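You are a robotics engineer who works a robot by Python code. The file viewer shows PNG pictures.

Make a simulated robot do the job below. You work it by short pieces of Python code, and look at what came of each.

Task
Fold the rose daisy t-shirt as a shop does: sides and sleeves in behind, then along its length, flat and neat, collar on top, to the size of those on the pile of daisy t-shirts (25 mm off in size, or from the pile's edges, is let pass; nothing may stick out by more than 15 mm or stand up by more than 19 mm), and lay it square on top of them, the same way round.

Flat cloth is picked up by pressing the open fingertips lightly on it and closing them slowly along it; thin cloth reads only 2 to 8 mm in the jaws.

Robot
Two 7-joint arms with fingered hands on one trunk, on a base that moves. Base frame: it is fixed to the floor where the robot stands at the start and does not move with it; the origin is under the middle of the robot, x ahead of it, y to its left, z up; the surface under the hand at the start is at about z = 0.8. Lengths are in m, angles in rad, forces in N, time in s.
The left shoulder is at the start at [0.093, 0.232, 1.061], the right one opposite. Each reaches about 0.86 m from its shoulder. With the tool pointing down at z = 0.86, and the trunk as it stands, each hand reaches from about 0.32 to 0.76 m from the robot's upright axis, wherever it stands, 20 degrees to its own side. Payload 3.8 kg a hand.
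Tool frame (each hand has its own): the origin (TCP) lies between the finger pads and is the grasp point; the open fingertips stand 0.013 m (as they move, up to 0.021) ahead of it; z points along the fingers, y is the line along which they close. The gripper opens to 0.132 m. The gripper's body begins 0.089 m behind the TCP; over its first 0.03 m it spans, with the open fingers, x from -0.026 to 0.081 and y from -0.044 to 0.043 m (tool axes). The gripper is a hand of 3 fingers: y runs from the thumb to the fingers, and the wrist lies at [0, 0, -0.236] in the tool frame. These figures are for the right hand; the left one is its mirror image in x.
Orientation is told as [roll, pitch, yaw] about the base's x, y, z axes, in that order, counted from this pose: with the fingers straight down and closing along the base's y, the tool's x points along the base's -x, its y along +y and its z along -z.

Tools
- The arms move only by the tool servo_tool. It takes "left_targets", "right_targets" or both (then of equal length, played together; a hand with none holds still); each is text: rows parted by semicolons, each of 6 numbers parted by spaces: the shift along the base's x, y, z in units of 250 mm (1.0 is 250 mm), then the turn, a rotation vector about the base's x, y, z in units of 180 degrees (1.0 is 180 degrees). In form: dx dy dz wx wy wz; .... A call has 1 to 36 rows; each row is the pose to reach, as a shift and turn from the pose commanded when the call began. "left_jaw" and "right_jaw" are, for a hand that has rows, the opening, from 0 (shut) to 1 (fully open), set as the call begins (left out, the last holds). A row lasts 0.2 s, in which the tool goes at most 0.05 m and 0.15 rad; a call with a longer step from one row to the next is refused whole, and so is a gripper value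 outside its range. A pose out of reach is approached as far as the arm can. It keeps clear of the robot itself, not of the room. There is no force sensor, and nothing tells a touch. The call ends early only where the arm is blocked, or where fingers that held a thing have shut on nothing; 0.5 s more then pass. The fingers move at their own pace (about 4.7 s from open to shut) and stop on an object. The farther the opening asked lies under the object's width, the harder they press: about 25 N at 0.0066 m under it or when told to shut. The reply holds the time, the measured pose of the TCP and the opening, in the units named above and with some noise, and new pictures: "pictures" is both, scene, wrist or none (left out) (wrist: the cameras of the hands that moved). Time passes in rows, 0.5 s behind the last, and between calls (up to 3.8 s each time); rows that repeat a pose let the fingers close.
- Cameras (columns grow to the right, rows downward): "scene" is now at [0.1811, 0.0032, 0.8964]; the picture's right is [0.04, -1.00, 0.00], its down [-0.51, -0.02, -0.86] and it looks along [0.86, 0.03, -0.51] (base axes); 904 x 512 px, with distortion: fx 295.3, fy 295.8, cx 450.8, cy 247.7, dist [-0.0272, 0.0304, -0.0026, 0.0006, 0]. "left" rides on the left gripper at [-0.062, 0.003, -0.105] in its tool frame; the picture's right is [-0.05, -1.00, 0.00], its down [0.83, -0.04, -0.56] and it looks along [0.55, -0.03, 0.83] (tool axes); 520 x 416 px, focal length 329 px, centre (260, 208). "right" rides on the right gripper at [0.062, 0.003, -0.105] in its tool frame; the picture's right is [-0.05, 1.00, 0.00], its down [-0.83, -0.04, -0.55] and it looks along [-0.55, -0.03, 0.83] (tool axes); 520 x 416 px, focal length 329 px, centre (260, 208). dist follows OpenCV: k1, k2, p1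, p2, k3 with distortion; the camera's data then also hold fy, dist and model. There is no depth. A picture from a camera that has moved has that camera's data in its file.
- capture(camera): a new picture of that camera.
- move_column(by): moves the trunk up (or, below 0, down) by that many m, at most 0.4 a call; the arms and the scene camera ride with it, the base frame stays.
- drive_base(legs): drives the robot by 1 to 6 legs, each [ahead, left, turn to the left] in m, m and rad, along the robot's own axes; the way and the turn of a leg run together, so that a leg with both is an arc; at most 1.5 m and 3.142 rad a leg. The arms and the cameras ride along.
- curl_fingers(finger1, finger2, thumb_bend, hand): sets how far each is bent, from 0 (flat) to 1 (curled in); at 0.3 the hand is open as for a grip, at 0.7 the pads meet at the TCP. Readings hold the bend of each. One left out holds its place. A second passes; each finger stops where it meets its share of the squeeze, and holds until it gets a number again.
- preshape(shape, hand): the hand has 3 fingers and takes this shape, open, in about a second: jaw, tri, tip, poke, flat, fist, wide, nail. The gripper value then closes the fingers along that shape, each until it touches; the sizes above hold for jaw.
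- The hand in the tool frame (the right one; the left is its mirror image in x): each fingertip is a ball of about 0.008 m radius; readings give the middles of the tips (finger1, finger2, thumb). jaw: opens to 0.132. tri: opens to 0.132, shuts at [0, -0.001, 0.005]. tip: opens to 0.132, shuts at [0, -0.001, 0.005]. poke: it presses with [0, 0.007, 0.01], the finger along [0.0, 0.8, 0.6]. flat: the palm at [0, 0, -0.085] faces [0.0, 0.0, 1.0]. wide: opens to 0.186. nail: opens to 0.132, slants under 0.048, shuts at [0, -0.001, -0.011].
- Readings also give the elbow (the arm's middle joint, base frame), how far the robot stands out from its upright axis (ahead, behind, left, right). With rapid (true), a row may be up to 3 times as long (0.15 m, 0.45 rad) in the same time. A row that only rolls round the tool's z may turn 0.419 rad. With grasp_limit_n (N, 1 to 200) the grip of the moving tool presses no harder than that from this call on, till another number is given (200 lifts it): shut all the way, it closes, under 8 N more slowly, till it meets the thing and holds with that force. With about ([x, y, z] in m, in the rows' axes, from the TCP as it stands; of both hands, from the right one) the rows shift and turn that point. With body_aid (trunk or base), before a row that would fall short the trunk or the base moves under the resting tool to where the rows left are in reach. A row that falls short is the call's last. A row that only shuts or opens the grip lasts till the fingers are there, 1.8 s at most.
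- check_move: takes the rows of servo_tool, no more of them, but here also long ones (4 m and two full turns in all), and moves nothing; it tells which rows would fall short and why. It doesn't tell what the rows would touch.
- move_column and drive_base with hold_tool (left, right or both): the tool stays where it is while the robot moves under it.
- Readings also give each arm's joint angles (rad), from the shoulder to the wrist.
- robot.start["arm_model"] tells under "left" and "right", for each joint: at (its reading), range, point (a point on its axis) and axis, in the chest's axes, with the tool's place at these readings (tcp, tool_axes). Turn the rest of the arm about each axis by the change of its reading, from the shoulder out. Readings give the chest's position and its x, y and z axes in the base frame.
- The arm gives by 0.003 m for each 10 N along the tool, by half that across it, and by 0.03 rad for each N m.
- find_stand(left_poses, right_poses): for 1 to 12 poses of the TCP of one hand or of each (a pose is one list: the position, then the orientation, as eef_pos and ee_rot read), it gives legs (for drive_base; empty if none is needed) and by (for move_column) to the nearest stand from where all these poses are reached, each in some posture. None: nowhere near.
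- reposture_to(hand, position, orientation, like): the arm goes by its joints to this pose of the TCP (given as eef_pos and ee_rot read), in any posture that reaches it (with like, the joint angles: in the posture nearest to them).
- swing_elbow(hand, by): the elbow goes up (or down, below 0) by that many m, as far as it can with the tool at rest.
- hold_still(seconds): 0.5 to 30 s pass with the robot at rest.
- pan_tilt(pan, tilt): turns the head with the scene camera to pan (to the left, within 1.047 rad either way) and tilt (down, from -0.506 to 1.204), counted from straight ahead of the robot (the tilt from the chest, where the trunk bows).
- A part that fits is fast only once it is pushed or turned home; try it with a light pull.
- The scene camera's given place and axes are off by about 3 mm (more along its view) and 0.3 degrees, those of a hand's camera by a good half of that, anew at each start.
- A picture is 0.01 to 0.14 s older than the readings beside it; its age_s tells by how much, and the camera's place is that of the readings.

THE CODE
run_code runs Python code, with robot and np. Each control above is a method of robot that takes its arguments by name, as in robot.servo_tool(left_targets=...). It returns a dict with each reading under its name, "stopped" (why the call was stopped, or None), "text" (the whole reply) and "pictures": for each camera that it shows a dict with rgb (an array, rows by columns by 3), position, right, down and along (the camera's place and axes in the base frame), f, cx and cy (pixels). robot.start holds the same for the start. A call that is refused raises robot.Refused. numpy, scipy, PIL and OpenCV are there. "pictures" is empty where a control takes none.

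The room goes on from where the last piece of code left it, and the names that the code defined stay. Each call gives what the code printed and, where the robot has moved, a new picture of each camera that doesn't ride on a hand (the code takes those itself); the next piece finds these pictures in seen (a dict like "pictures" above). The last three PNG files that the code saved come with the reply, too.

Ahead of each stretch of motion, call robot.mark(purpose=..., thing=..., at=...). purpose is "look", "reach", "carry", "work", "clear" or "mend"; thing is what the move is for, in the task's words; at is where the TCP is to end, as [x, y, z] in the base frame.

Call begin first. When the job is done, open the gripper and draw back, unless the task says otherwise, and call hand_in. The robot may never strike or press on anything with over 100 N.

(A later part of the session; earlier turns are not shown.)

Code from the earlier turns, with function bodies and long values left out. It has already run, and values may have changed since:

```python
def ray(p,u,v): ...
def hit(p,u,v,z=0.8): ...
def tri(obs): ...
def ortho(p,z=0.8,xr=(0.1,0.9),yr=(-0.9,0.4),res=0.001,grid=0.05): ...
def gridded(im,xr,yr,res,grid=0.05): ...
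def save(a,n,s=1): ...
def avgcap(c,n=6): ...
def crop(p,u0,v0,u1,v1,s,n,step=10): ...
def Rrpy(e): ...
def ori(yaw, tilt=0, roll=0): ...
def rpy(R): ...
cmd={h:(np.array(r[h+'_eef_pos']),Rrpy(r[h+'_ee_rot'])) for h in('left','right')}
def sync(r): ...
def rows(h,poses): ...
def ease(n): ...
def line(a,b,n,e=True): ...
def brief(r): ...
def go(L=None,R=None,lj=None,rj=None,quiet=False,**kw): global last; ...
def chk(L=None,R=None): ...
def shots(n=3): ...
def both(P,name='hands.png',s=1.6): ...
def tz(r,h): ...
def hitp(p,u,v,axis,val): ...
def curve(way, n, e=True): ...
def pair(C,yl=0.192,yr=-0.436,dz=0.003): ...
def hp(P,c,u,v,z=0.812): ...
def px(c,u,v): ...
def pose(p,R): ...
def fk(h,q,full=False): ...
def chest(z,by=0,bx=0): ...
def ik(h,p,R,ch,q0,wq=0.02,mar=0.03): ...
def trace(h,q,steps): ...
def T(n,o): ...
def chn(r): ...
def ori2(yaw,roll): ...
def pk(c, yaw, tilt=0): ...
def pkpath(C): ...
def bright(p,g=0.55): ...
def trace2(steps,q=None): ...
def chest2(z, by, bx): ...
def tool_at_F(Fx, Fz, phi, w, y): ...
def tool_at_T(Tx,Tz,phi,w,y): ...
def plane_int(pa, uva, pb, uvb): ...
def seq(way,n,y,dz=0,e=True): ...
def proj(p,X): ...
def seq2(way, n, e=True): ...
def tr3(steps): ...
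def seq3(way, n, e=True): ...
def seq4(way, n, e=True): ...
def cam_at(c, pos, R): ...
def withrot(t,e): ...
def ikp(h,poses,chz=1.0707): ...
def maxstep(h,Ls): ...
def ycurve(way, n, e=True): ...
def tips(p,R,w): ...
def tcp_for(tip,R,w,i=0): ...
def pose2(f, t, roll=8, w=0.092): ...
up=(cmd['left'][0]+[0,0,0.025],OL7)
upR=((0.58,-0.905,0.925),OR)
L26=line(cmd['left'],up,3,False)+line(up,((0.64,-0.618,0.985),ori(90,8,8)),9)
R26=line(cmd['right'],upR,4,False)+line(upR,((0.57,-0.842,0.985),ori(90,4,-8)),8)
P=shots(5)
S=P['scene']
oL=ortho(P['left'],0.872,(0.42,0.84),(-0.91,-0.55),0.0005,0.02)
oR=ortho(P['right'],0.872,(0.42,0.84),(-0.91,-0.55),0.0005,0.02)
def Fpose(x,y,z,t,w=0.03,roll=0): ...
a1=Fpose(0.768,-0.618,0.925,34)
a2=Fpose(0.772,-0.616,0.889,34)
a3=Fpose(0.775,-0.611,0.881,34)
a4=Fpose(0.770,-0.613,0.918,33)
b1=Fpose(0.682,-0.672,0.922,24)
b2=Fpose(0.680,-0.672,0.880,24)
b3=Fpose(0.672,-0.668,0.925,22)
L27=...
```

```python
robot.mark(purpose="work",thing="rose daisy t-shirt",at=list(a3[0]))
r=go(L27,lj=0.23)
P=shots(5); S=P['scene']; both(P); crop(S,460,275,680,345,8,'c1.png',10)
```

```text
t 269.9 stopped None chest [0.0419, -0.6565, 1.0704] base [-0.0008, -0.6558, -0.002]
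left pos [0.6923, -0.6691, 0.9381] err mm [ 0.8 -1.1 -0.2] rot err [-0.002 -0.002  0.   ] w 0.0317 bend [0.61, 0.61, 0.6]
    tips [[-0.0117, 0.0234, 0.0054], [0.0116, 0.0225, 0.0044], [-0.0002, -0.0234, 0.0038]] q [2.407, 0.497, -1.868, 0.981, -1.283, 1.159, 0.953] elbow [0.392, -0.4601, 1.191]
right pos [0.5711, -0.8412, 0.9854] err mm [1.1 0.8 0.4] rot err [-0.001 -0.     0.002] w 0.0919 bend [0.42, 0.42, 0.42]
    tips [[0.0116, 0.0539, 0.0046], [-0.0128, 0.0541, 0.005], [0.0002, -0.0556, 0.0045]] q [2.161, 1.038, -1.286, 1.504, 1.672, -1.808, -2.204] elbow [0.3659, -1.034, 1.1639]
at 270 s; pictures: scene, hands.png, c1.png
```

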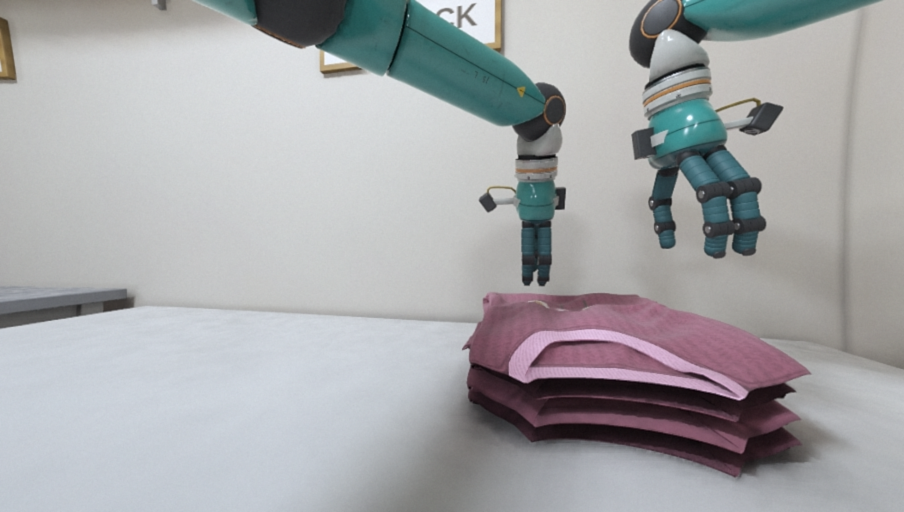

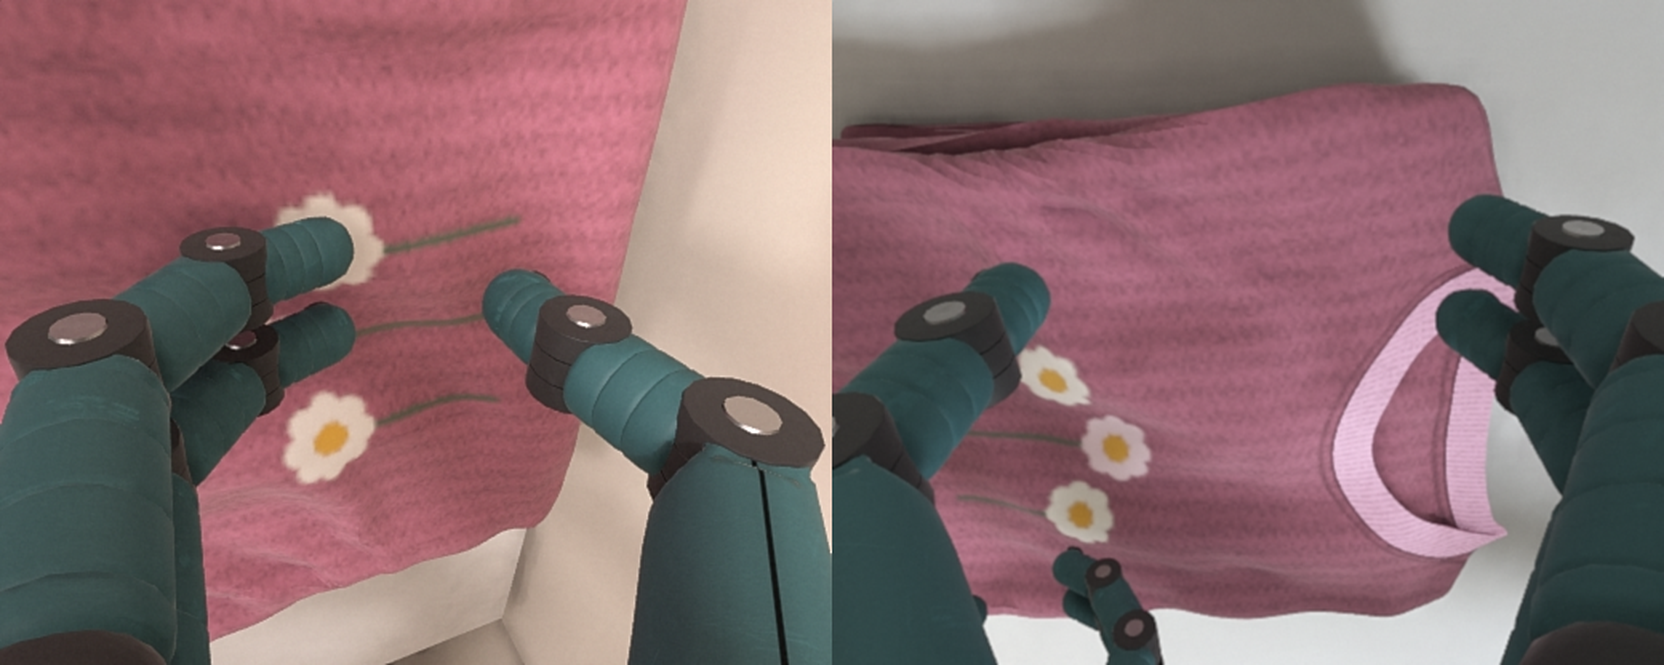

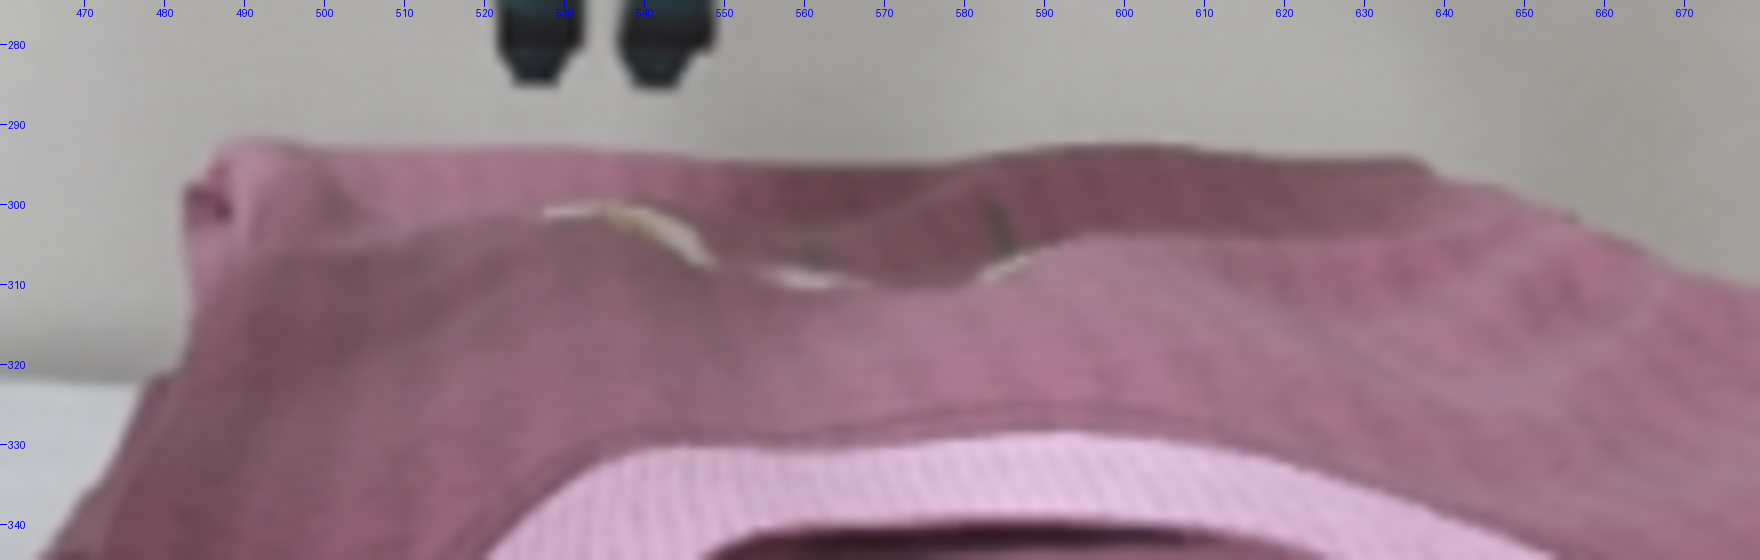

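```python
wL=0.031
OL8=ori(84,16,8)
pA=tcp_for((0.490,-0.6145,0.8695),OL8,wL); print([a.round(4) for a in tips(pA,OL8,wL)])
OR8=ori(90,14,4)
tR=tips([0,0,0],OR8,0.092); print([a.round(4) for a in tR])
i=int(np.argmin([tR[0][1],tR[1][1]]))
pR=tcp_for((0.522,-0.858,0.879),OR8,0.092,i); print(pR,[a.round(4) for a in tips(pR,OR8,0.092)])
overL=(pA+[0.004,0,0.04],OL8); overR=(pR+[0,0,0.035],OR8)
L28=line(cmd['left'],overL,9)+line(overL,(pA,OL8),5)
R28=line(cmd['right'],overR,9)+line(overR,(pR,OR8),5)
print(maxstep('left',L28),maxstep('right',R28),ikp('right',R28)); chk(L28,R28)
```

```text
[array([ 0.49  , -0.6145,  0.8695]), array([ 0.4924, -0.591 ,  0.8735]), array([ 0.5368, -0.6097,  0.8848])]
[array([-0.0512, -0.0107, -0.0187]), array([-0.0512,  0.0132, -0.017 ]), array([ 0.0543, -0.0007,  0.0094])]
[ 0.57318636 -0.84727894  0.8977087 ] [array([ 0.522, -0.858,  0.879]), array([ 0.522 , -0.8341,  0.8807]), array([ 0.6275, -0.8479,  0.9071])]
(np.float64(0.02580427052071391), np.float64(0.03126021986986663)) (np.float64(0.008679999999999799), np.float64(0.03774332584210487)) (array([ 1.89,  1.22, -1.26,  1.78,  1.54, -1.39, -2.13]), np.float64(0.0), np.float64(0.0), array([ 0.329, -1.096,  1.12 ]))
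every row is in reach
left fingertips at the last pose, as now bent (base frame): [[0.494, -0.592, 0.873], [0.491, -0.615, 0.869], [0.537, -0.61, 0.884]]
right fingertips at the last pose, as now bent (base frame): [[0.523, -0.857, 0.88], [0.523, -0.833, 0.881], [0.629, -0.847, 0.907]]
at 270 s; pictures: scene
```

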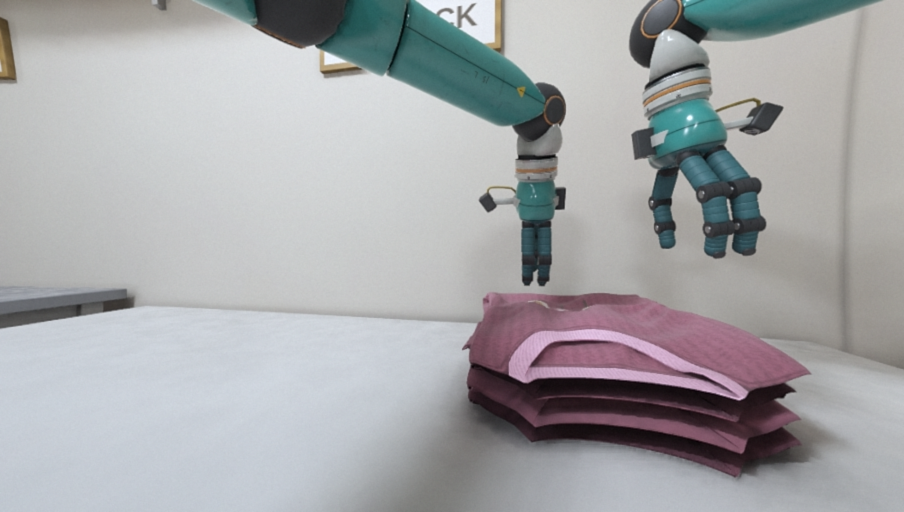

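```python
robot.mark(purpose="work",thing="rose daisy t-shirt",at=list(pR+[0,0.012,0]))
r=go(L28,R28); print(r['stands out'])
P=shots(4); S=P['scene']; both(P); crop(S,400,230,900,480,3,'c1.png',20)
```

```text
t 273.2 stopped None chest [0.0415, -0.6563, 1.0707] base [-0.0008, -0.6557, -0.001]
left pos [0.5132, -0.6076, 0.8832] err mm [ 0.9 -0.9  0.9] rot err [-0.001 -0.001 -0.001] w 0.0317 bend [0.61, 0.62, 0.6]
    tips [[-0.0117, 0.0234, 0.0054], [0.0123, 0.0219, 0.0033], [-0.0002, -0.0234, 0.0038]] q [2.567, 0.745, -1.998, 1.85, -1.412, 1.124, 1.386] elbow [0.3647, -0.3891, 1.2491]
right pos [0.5738, -0.8463, 0.8996] err mm [0.6 1.  1.9] rot err [0.001 0.003 0.003] w 0.0914 bend [0.43, 0.42, 0.42]
    tips [[0.0119, 0.0533, 0.0057], [-0.0128, 0.0541, 0.005], [-0.0007, -0.0563, 0.0048]] q [1.904, 1.225, -1.229, 1.792, 1.532, -1.412, -2.121] elbow [0.3339, -1.098, 1.1161]
[0.64, 0.28, 0.33, 0.51]
at 273 s; pictures: scene, hands.png, c1.png
```

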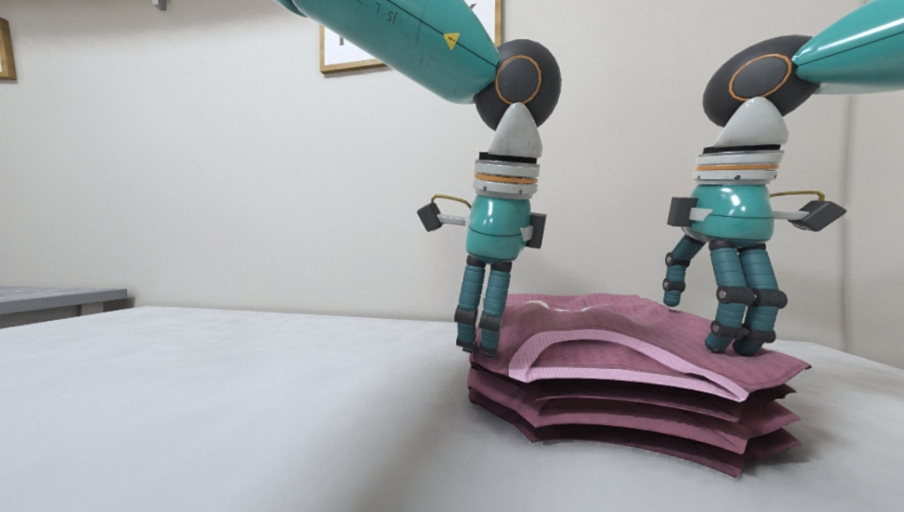

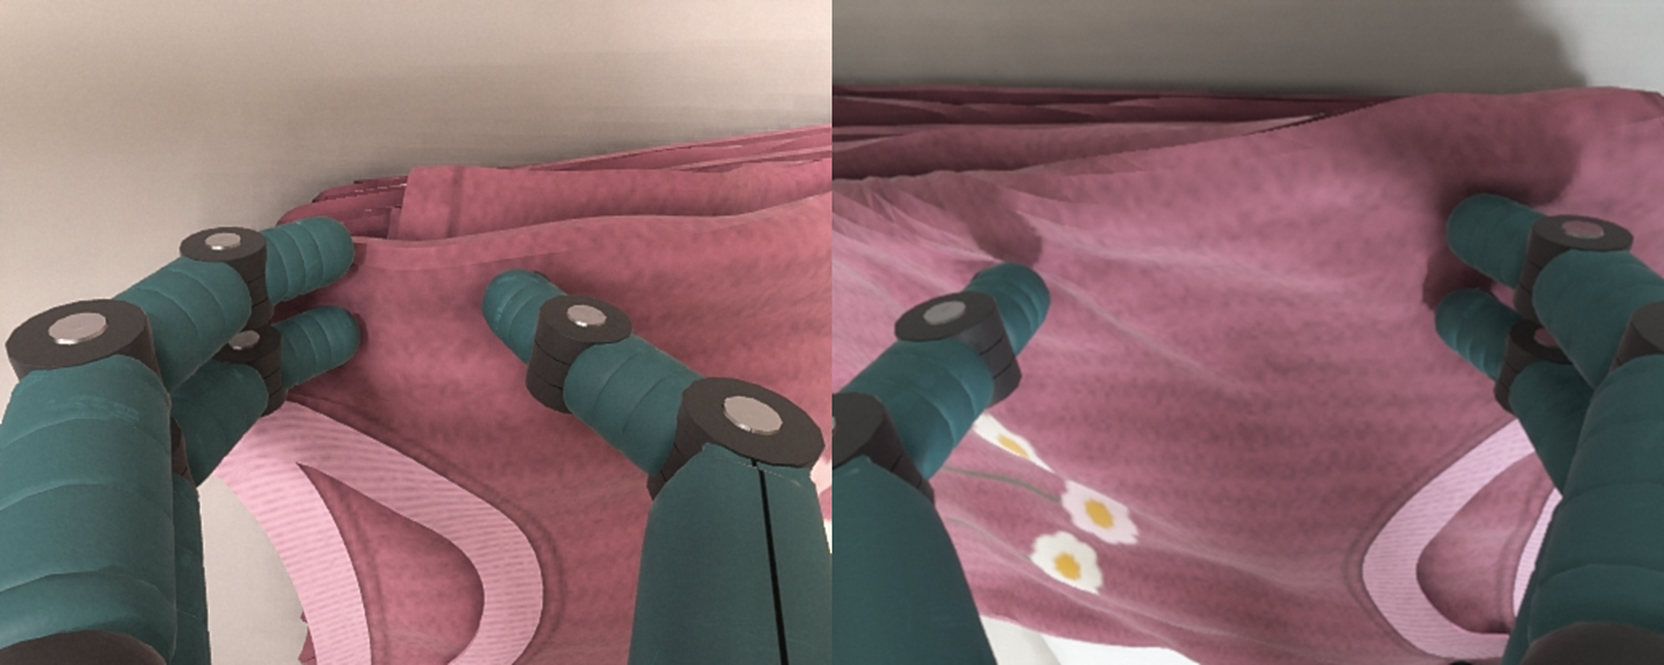

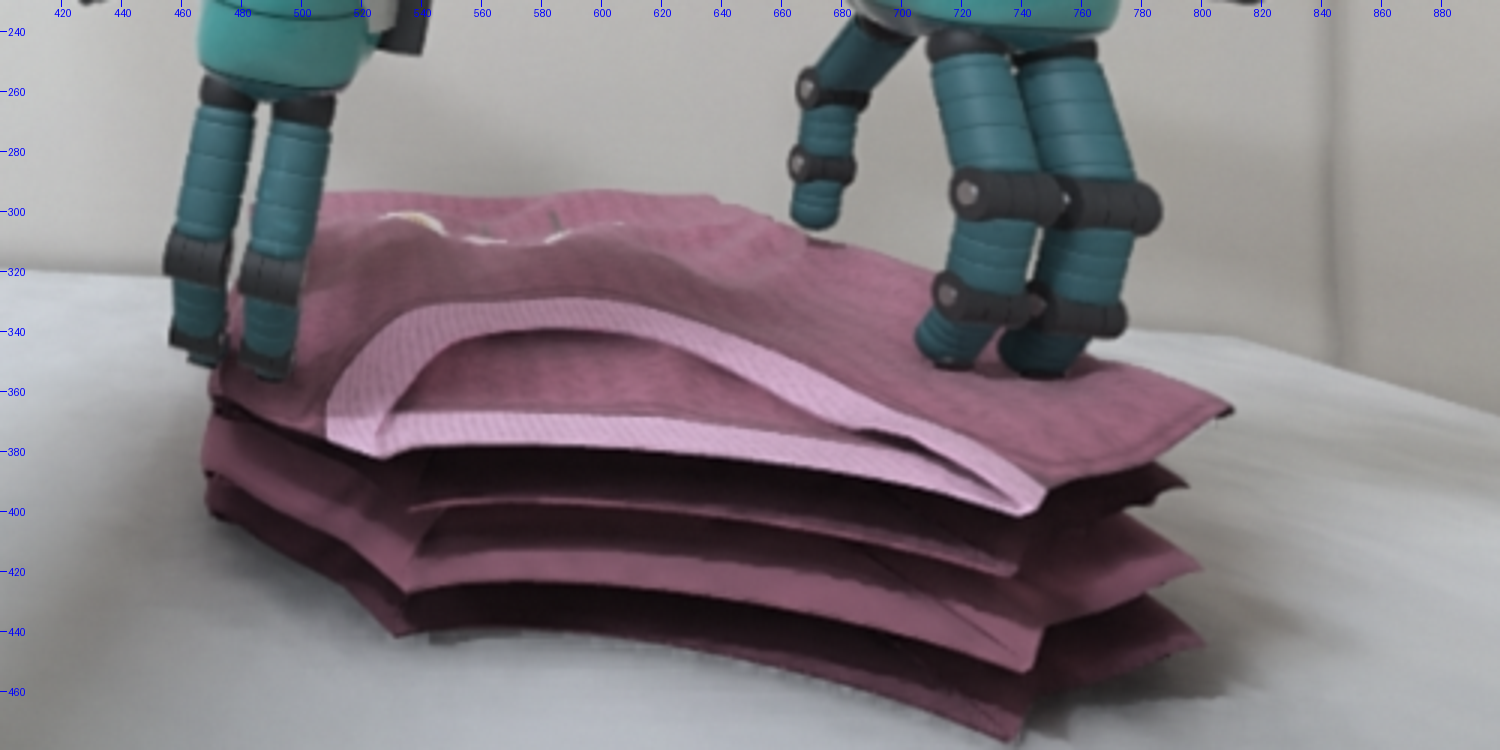

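```python
eL=(pA+[0,0.011,0],OL8); eR=(pR+[0,0.015,0],OR8)
L29=line(cmd['left'],eL,6)+[eL]; R29=line(cmd['right'],eR,6)+[eR]
uL=(eL[0]+[0,0,0.022],OL8); uR=(eR[0]+[0,0,0.022],OR8)
L29+=line(eL,uL,3,False)+line(uL,((0.585,-0.618,0.99),ori(90,8,8)),8)
R29+=line(eR,uR,3,False)+line(uR,((0.57,-0.842,0.985),ori(90,4,-8)),8)
print(maxstep('left',L29),maxstep('right',R29))
r=go(L29,R29,lj=0.7)
P=shots(5); S=P['scene']; crop(S,400,230,900,480,3,'c1.png',20); both(P)
oL=ortho(P['left'],0.868,(0.42,0.84),(-0.91,-0.55),0.0005,0.02); oR=ortho(P['right'],0.868,(0.42,0.84),(-0.91,-0.55),0.0005,0.02)
save(np.hstack([oL,oR]),'c2.png',1.2)
```

```text
(np.float64(0.017678090295658148), np.float64(0.026922004611890257)) (np.float64(0.010197151247710898), np.float64(0.042034264359774504))
t 277.3 stopped None chest [0.0421, -0.6564, 1.07] base [-0.0008, -0.6557, -0.001]
left pos [0.5855, -0.6191, 0.9899] err mm [ 0.5 -1.1 -0.1] rot err [-0.002  0.004 -0.003] w 0.0948 bend [0.42, 0.42, 0.41]
    tips [[-0.0117, 0.0543, 0.0044], [0.0116, 0.0546, 0.0047], [-0.0005, -0.0545, 0.0043]] q [2.569, 0.66, -1.871, 1.262, -1.105, 1.457, 0.988] elbow [0.3669, -0.418, 1.2489]
right pos [0.5713, -0.8407, 0.986] err mm [1.3 1.3 1. ] rot err [ 0.002 -0.002  0.006] w 0.0924 bend [0.42, 0.42, 0.42]
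    tips [[0.012, 0.0544, 0.0064], [-0.0128, 0.0541, 0.005], [0.0001, -0.0553, 0.0055]] q [2.154, 1.038, -1.272, 1.506, 1.667, -1.812, -2.208] elbow [0.3661, -1.034, 1.1621]
at 277 s; pictures: scene, c1.png, hands.png, c2.png
```

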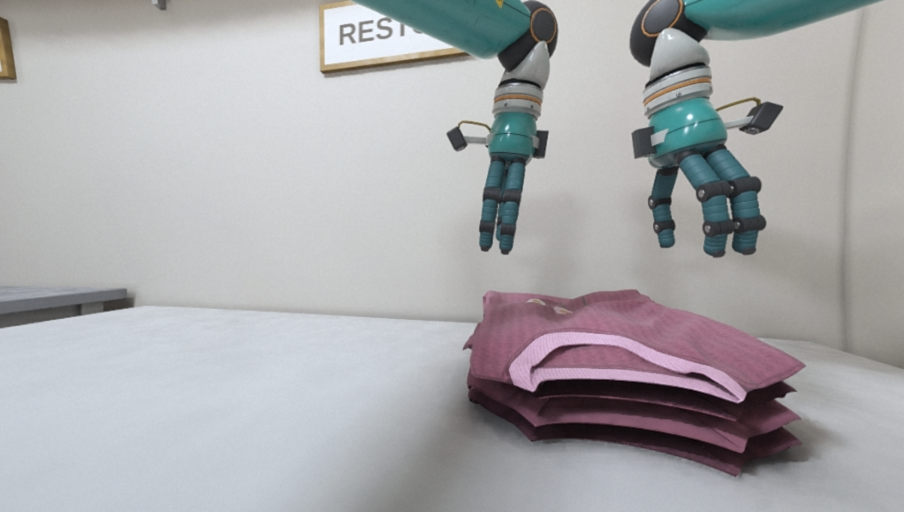

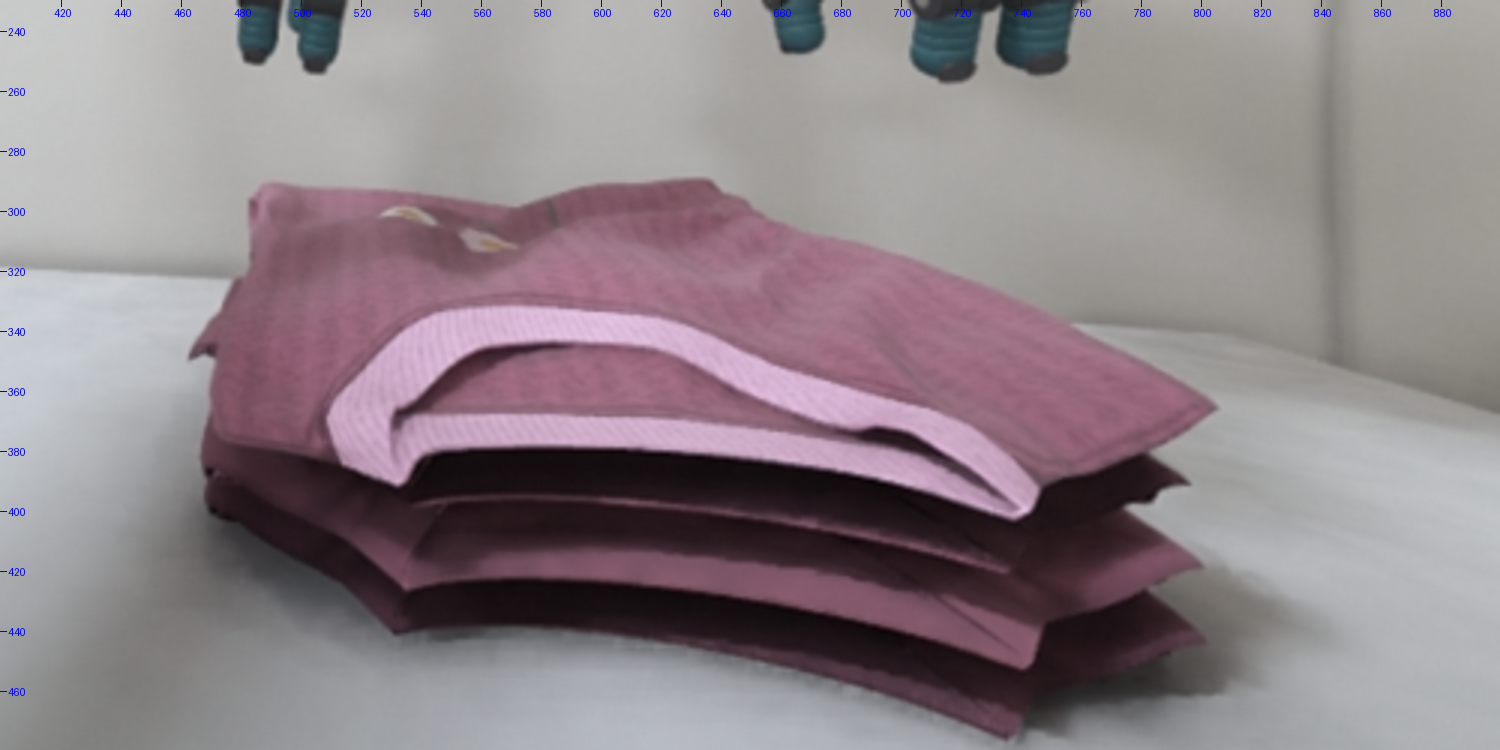

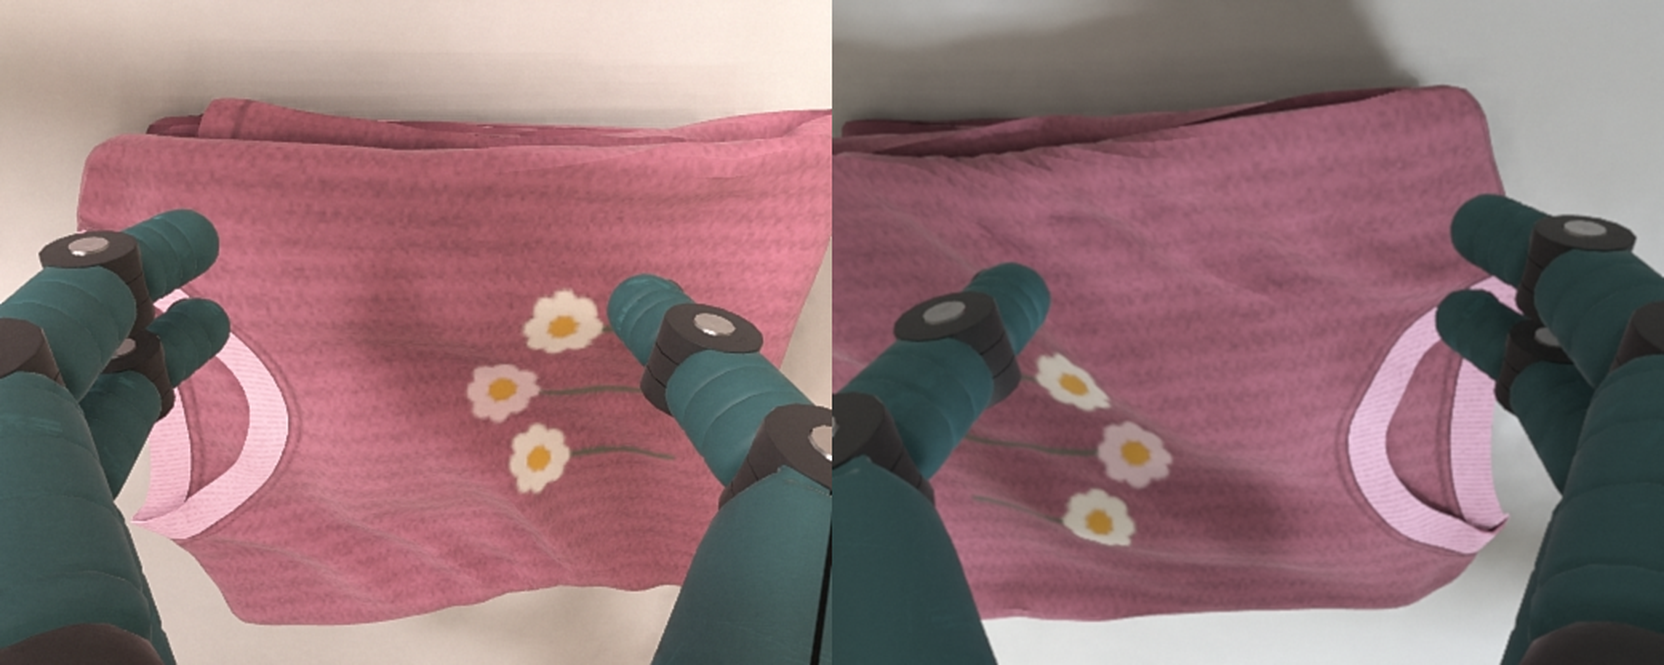

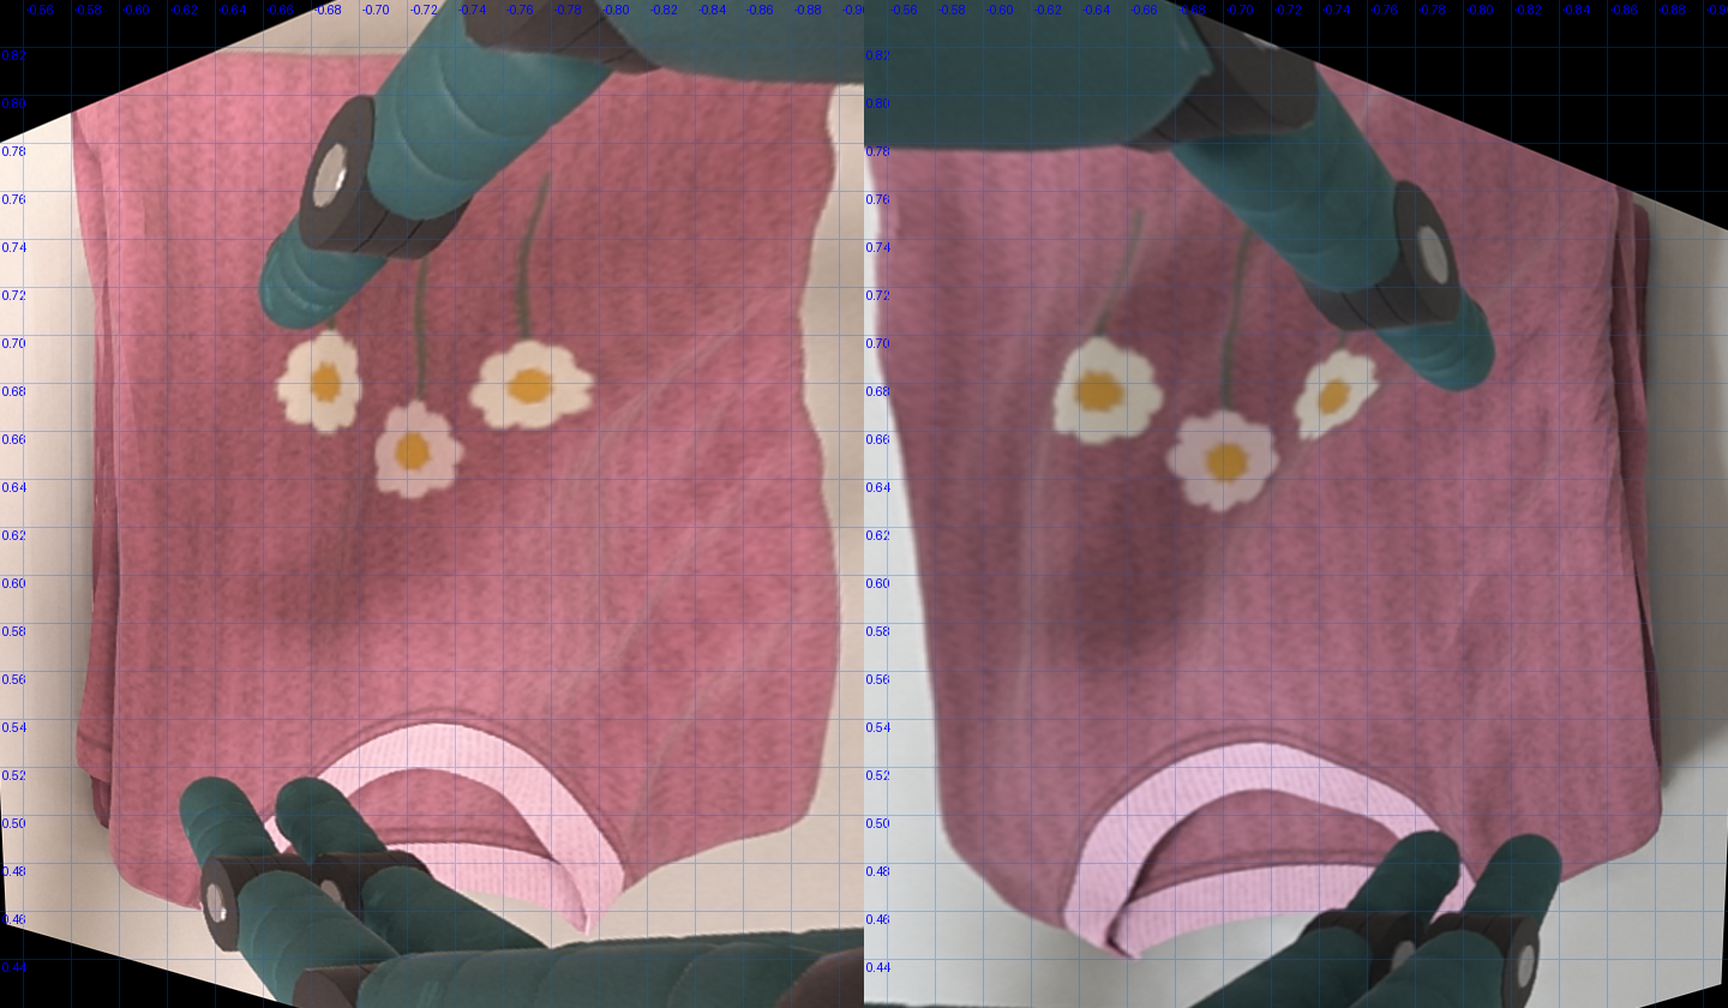

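```python
T('collar L',[(P['right'],*px('right',1507,517)),(S,533,391.5)])
T('collar R',[(P['left'],*px('left',132,520)),(S,739,403)])
T('sh R',[(P['left'],*px('left',240,619)),(S,805,365.5)])
T('sh R',[(P['right'],*px('right',1470,92)),(S,805,365.5)])
T('hem L',[(P['left'],*px('left',214,100)),(S,462,349.5)])
for nm,u,v in [('L corner',489,290.5),('daisy hump',535,298.5),('far mid',572,298.5),('far R',600,291),('far R corner',634,289)]:
    print(nm,[hitp(S,u,v,0,x).round(3)[1:] for x in(0.69,0.74,0.79)])
print('fold',[hp(P,'left',u,v,0.875).round(3) for u,v in[(830,236),(783,362)]])
for u,v,z in [(215,99,0.86),(260,101,0.86),(830,109,0.872),(160,118,0.832),(600,126,0.83),(105,140,0.862),(240,140,0.872),(450,150,0.877),(700,146,0.88),(800,132,0.882)]: print('L',u,v,hp(P,'left',u,v,z).round(3))
for u,v,z in [(1450,85,0.872),(1400,92,0.875),(1400,87,0.86),(1300,97,0.86),(1200,108,0.86),(1200,124,0.88),(1000,151,0.88),(1000,119,0.83),(860,122,0.815),(860,138,0.865)]: print('R',u,v,hp(P,'right',u,v,z).round(3))
q=dict(P['right']); q['rgb']=np.clip((P['right']['rgb']/255.)**0.6*280,0,255).astype(np.uint8); crop(q,0,40,440,130,4,'c1.png',20)
```

```text
collar L [ 0.4341 -0.6551  0.8556] [0.0038, 0.0038]
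collar R [ 0.4448 -0.8067  0.8545] [0.0005, 0.0005]
sh R [ 0.4978 -0.8845  0.8687] [0.002, 0.002]
sh R [ 0.4925 -0.8803  0.8719] [0.0011, 0.0011]
hem L [ 0.5196 -0.5839  0.8542] [0.0008, 0.0008]
L corner [array([-0.604,  0.899]), array([-0.601,  0.892]), array([-0.597,  0.885])]
daisy hump [array([-0.68 ,  0.888]), array([-0.684,  0.88 ]), array([-0.688,  0.872])]
far mid [array([-0.738,  0.89 ]), array([-0.748,  0.882]), array([-0.758,  0.874])]
far R [array([-0.781,  0.903]), array([-0.795,  0.896]), array([-0.809,  0.889])]
far R corner [array([-0.83 ,  0.907]), array([-0.849,  0.901]), array([-0.868,  0.895])]
fold [array([ 0.81 , -0.637,  0.875]), array([ 0.811, -0.709,  0.875])]
L 215 99 [ 0.521 -0.582  0.86 ]
L 260 101 [ 0.538 -0.583  0.86 ]
L 830 109 [ 0.789 -0.579  0.872]
L 160 118 [ 0.491 -0.592  0.832]
L 600 126 [ 0.701 -0.592  0.83 ]
L 105 140 [ 0.477 -0.598  0.862]
L 240 140 [ 0.531 -0.597  0.872]
L 450 150 [ 0.615 -0.599  0.877]
L 700 146 [ 0.724 -0.595  0.88 ]
L 800 132 [ 0.768 -0.589  0.882]
R 1450 85 [ 0.501 -0.882  0.872]
R 1400 92 [ 0.52  -0.88   0.875]
R 1400 87 [ 0.517 -0.882  0.86 ]
R 1300 97 [ 0.557 -0.879  0.86 ]
R 1200 108 [ 0.599 -0.876  0.86 ]
R 1200 124 [ 0.596 -0.872  0.88 ]
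R 1000 151 [ 0.679 -0.864  0.88 ]
R 1000 119 [ 0.703 -0.873  0.83 ]
R 860 122 [ 0.788 -0.873  0.815]
R 860 138 [ 0.75  -0.869  0.865]
at 277 s; pictures: c1.png
```

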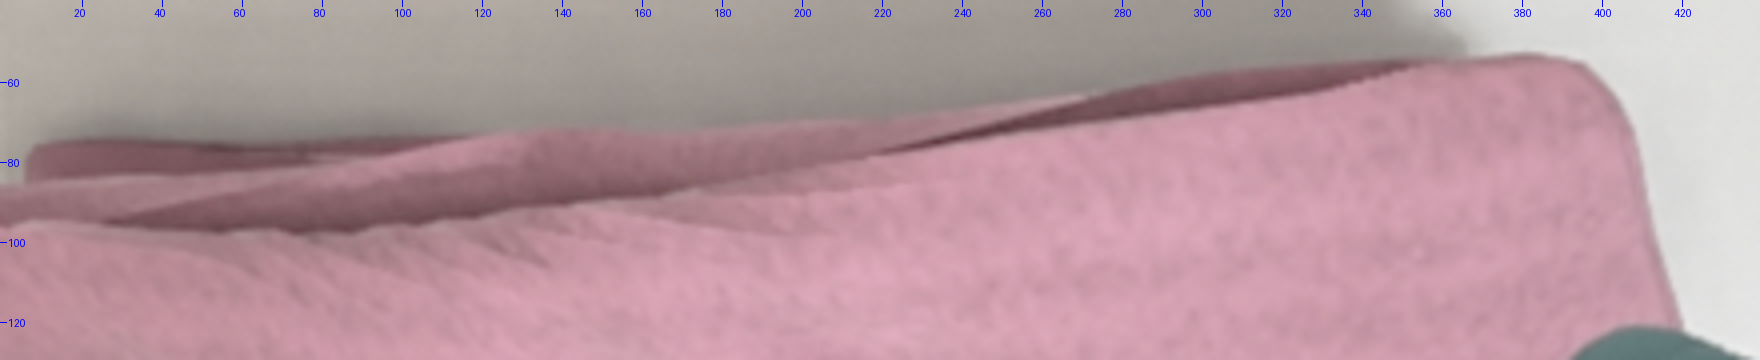

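```python
w=0.093
OL9=ori(84,13,8)
pA=tcp_for((0.536,-0.610,0.876),OL9,w); print([a.round(4) for a in tips(pA,OL9,w)])
overL=(pA+[0,0,0.035],OL9)
L30=line(cmd['left'],overL,7)+line(overL,(pA,OL9),5)
fR=Fpose(0.762,-0.843,0.935,33)
R30=line(cmd['right'],fR,12)
print(maxstep('left',L30),maxstep('right',R30)); chk(L30,R30)
robot.mark(purpose="work",thing="rose daisy t-shirt",at=list(pA+[0,-0.011,0]))
r=go(L30,R30,rj=0.23)
P=shots(4); S=P['scene']; both(P); crop(S,440,270,660,420,7,'c1.png',20)
```

```text
[array([ 0.536, -0.61 ,  0.876]), array([ 0.5384, -0.5864,  0.8799]), array([ 0.6436, -0.6132,  0.9017])]
(np.float64(0.011062092087242662), np.float64(0.024237991652131852)) (np.float64(0.021878510151143383), np.float64(0.05434772278515864))
every row is in reach
left fingertips at the last pose, as now bent (base frame): [[0.54, -0.587, 0.88], [0.536, -0.611, 0.875], [0.644, -0.614, 0.901]]
right fingertips at the last pose, as now bent (base frame): [[0.738, -0.854, 0.918], [0.737, -0.83, 0.919], [0.829, -0.842, 0.978]]
t 280.1 stopped None chest [0.0419, -0.6565, 1.07] base [-0.0008, -0.6558, -0.001]
left pos [0.5895, -0.6074, 0.8948] err mm [ 0.6 -1.2  0.8] rot err [-0.001  0.002 -0.001] w 0.0943 bend [0.42, 0.42, 0.41]
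    tips [[-0.0117, 0.0543, 0.0044], [0.0118, 0.054, 0.0046], [-0.0005, -0.0545, 0.0043]] q [2.477, 0.686, -1.958, 1.473, -1.286, 1.208, 1.058] elbow [0.381, -0.403, 1.221]
right pos [0.78, -0.8423, 0.9527] err mm [1.4 0.7 1. ] rot err [ 0. -0.  0.] w 0.0283 bend [0.61, 0.61, 0.62]
    tips [[0.0124, 0.023, 0.0049], [-0.0118, 0.0239, 0.0054], [0.0, -0.0241, 0.0048]] q [2.032, 0.853, -1.262, 1.021, 1.29, -1.218, -2.478] elbow [0.3939, -0.9902, 1.1151]
at 280 s; pictures: scene, hands.png, c1.png
```

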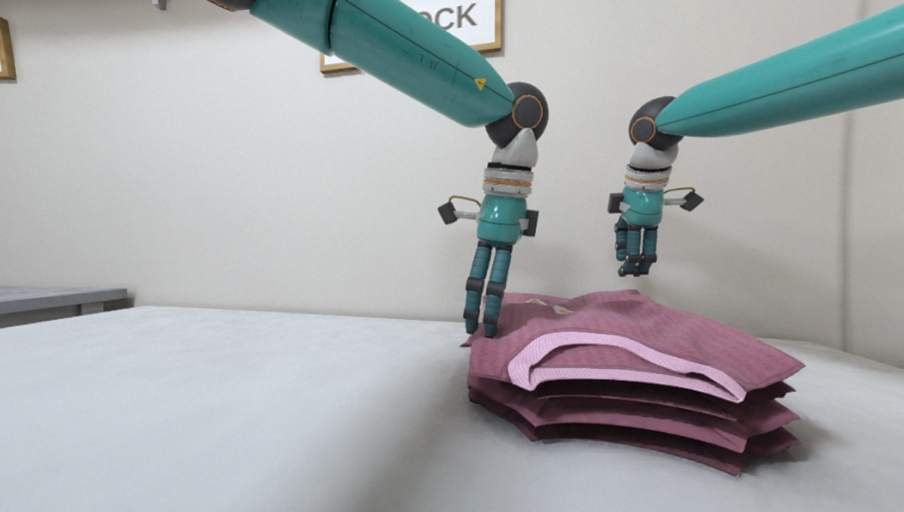

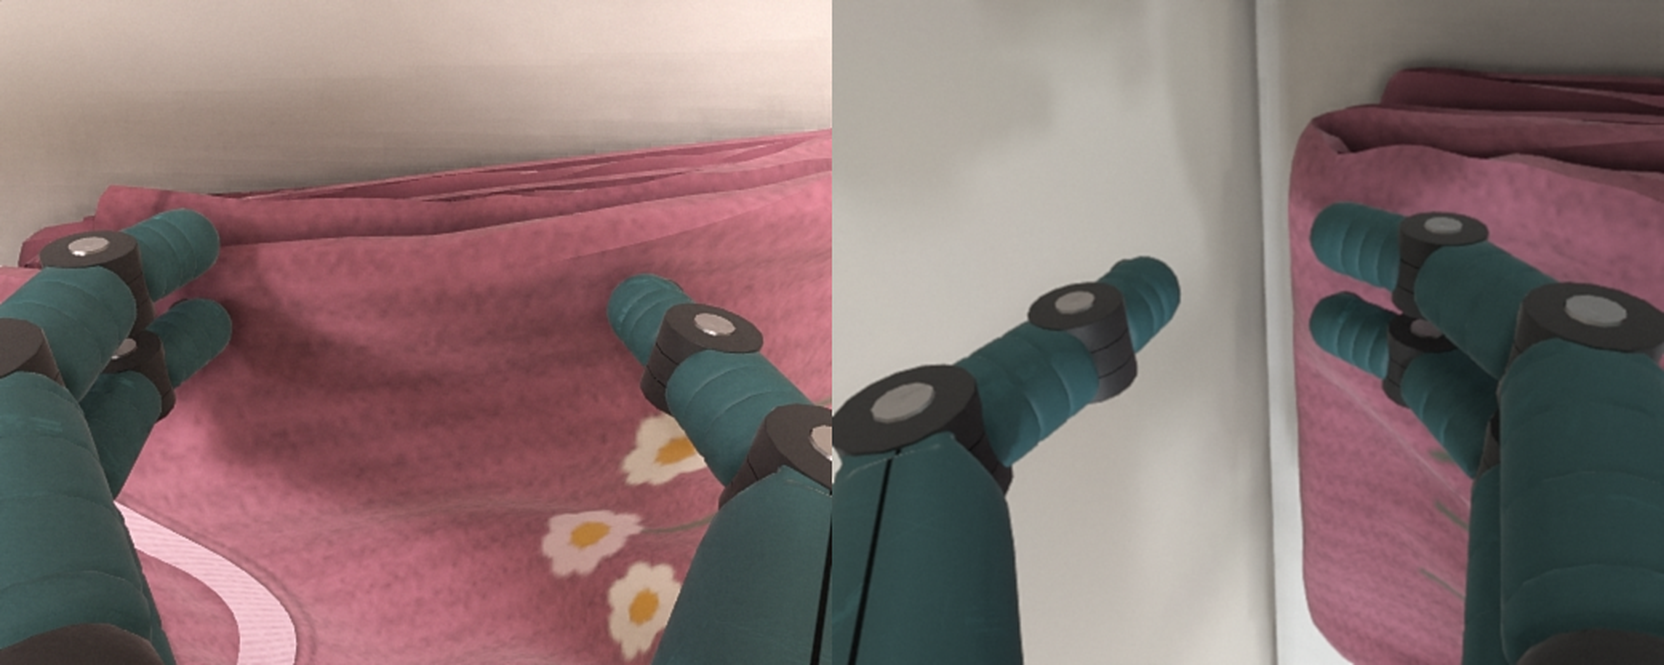

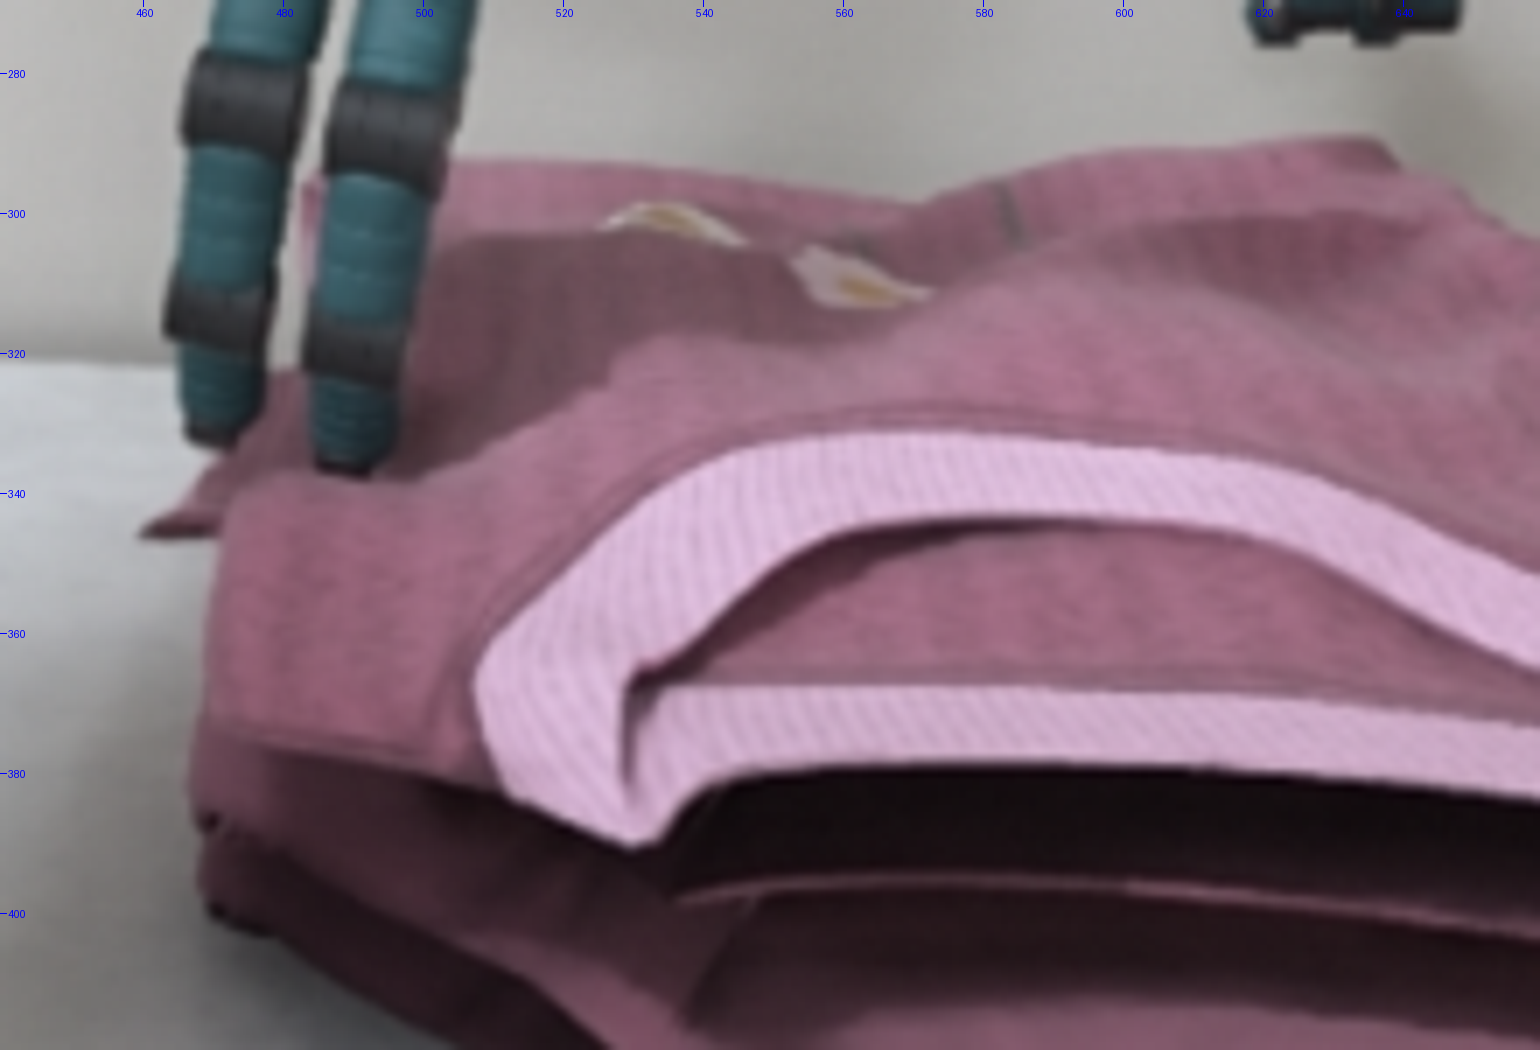

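```python
p1=(pA+[0,0,-0.002],OL9); p2=(pA+[0.002,-0.013,-0.002],OL9)
L31=[p1]+line(p1,p2,6)
r=go(L31)
P=shots(4); S=P['scene']; both(P); crop(S,440,270,660,420,7,'c1.png',20)
```

```text
t 282.0 stopped None chest [0.0418, -0.6562, 1.0699] base [-0.0008, -0.6557, -0.001]
left pos [0.5923, -0.6183, 0.8934] err mm [1.4 0.9 1.4] rot err [ 0.002  0.005 -0.005] w 0.0919 bend [0.42, 0.42, 0.42]
    tips [[-0.0117, 0.0543, 0.0044], [0.0116, 0.0551, 0.0048], [-0.0005, -0.0545, 0.0043]] q [2.466, 0.649, -1.95, 1.428, -1.278, 1.222, 1.047] elbow [0.384, -0.415, 1.217]
right pos [0.7795, -0.8422, 0.9528] err mm [0.9 0.8 1.1] rot err [ 0. -0.  0.] w 0.0283 bend [0.61, 0.61, 0.62]
    tips [[0.0124, 0.023, 0.0049], [-0.0118, 0.0239, 0.0054], [0.0, -0.0241, 0.0048]] q [2.032, 0.855, -1.262, 1.025, 1.288, -1.218, -2.477] elbow [0.3939, -0.991, 1.115]
at 282 s; pictures: scene, hands.png, c1.png
```

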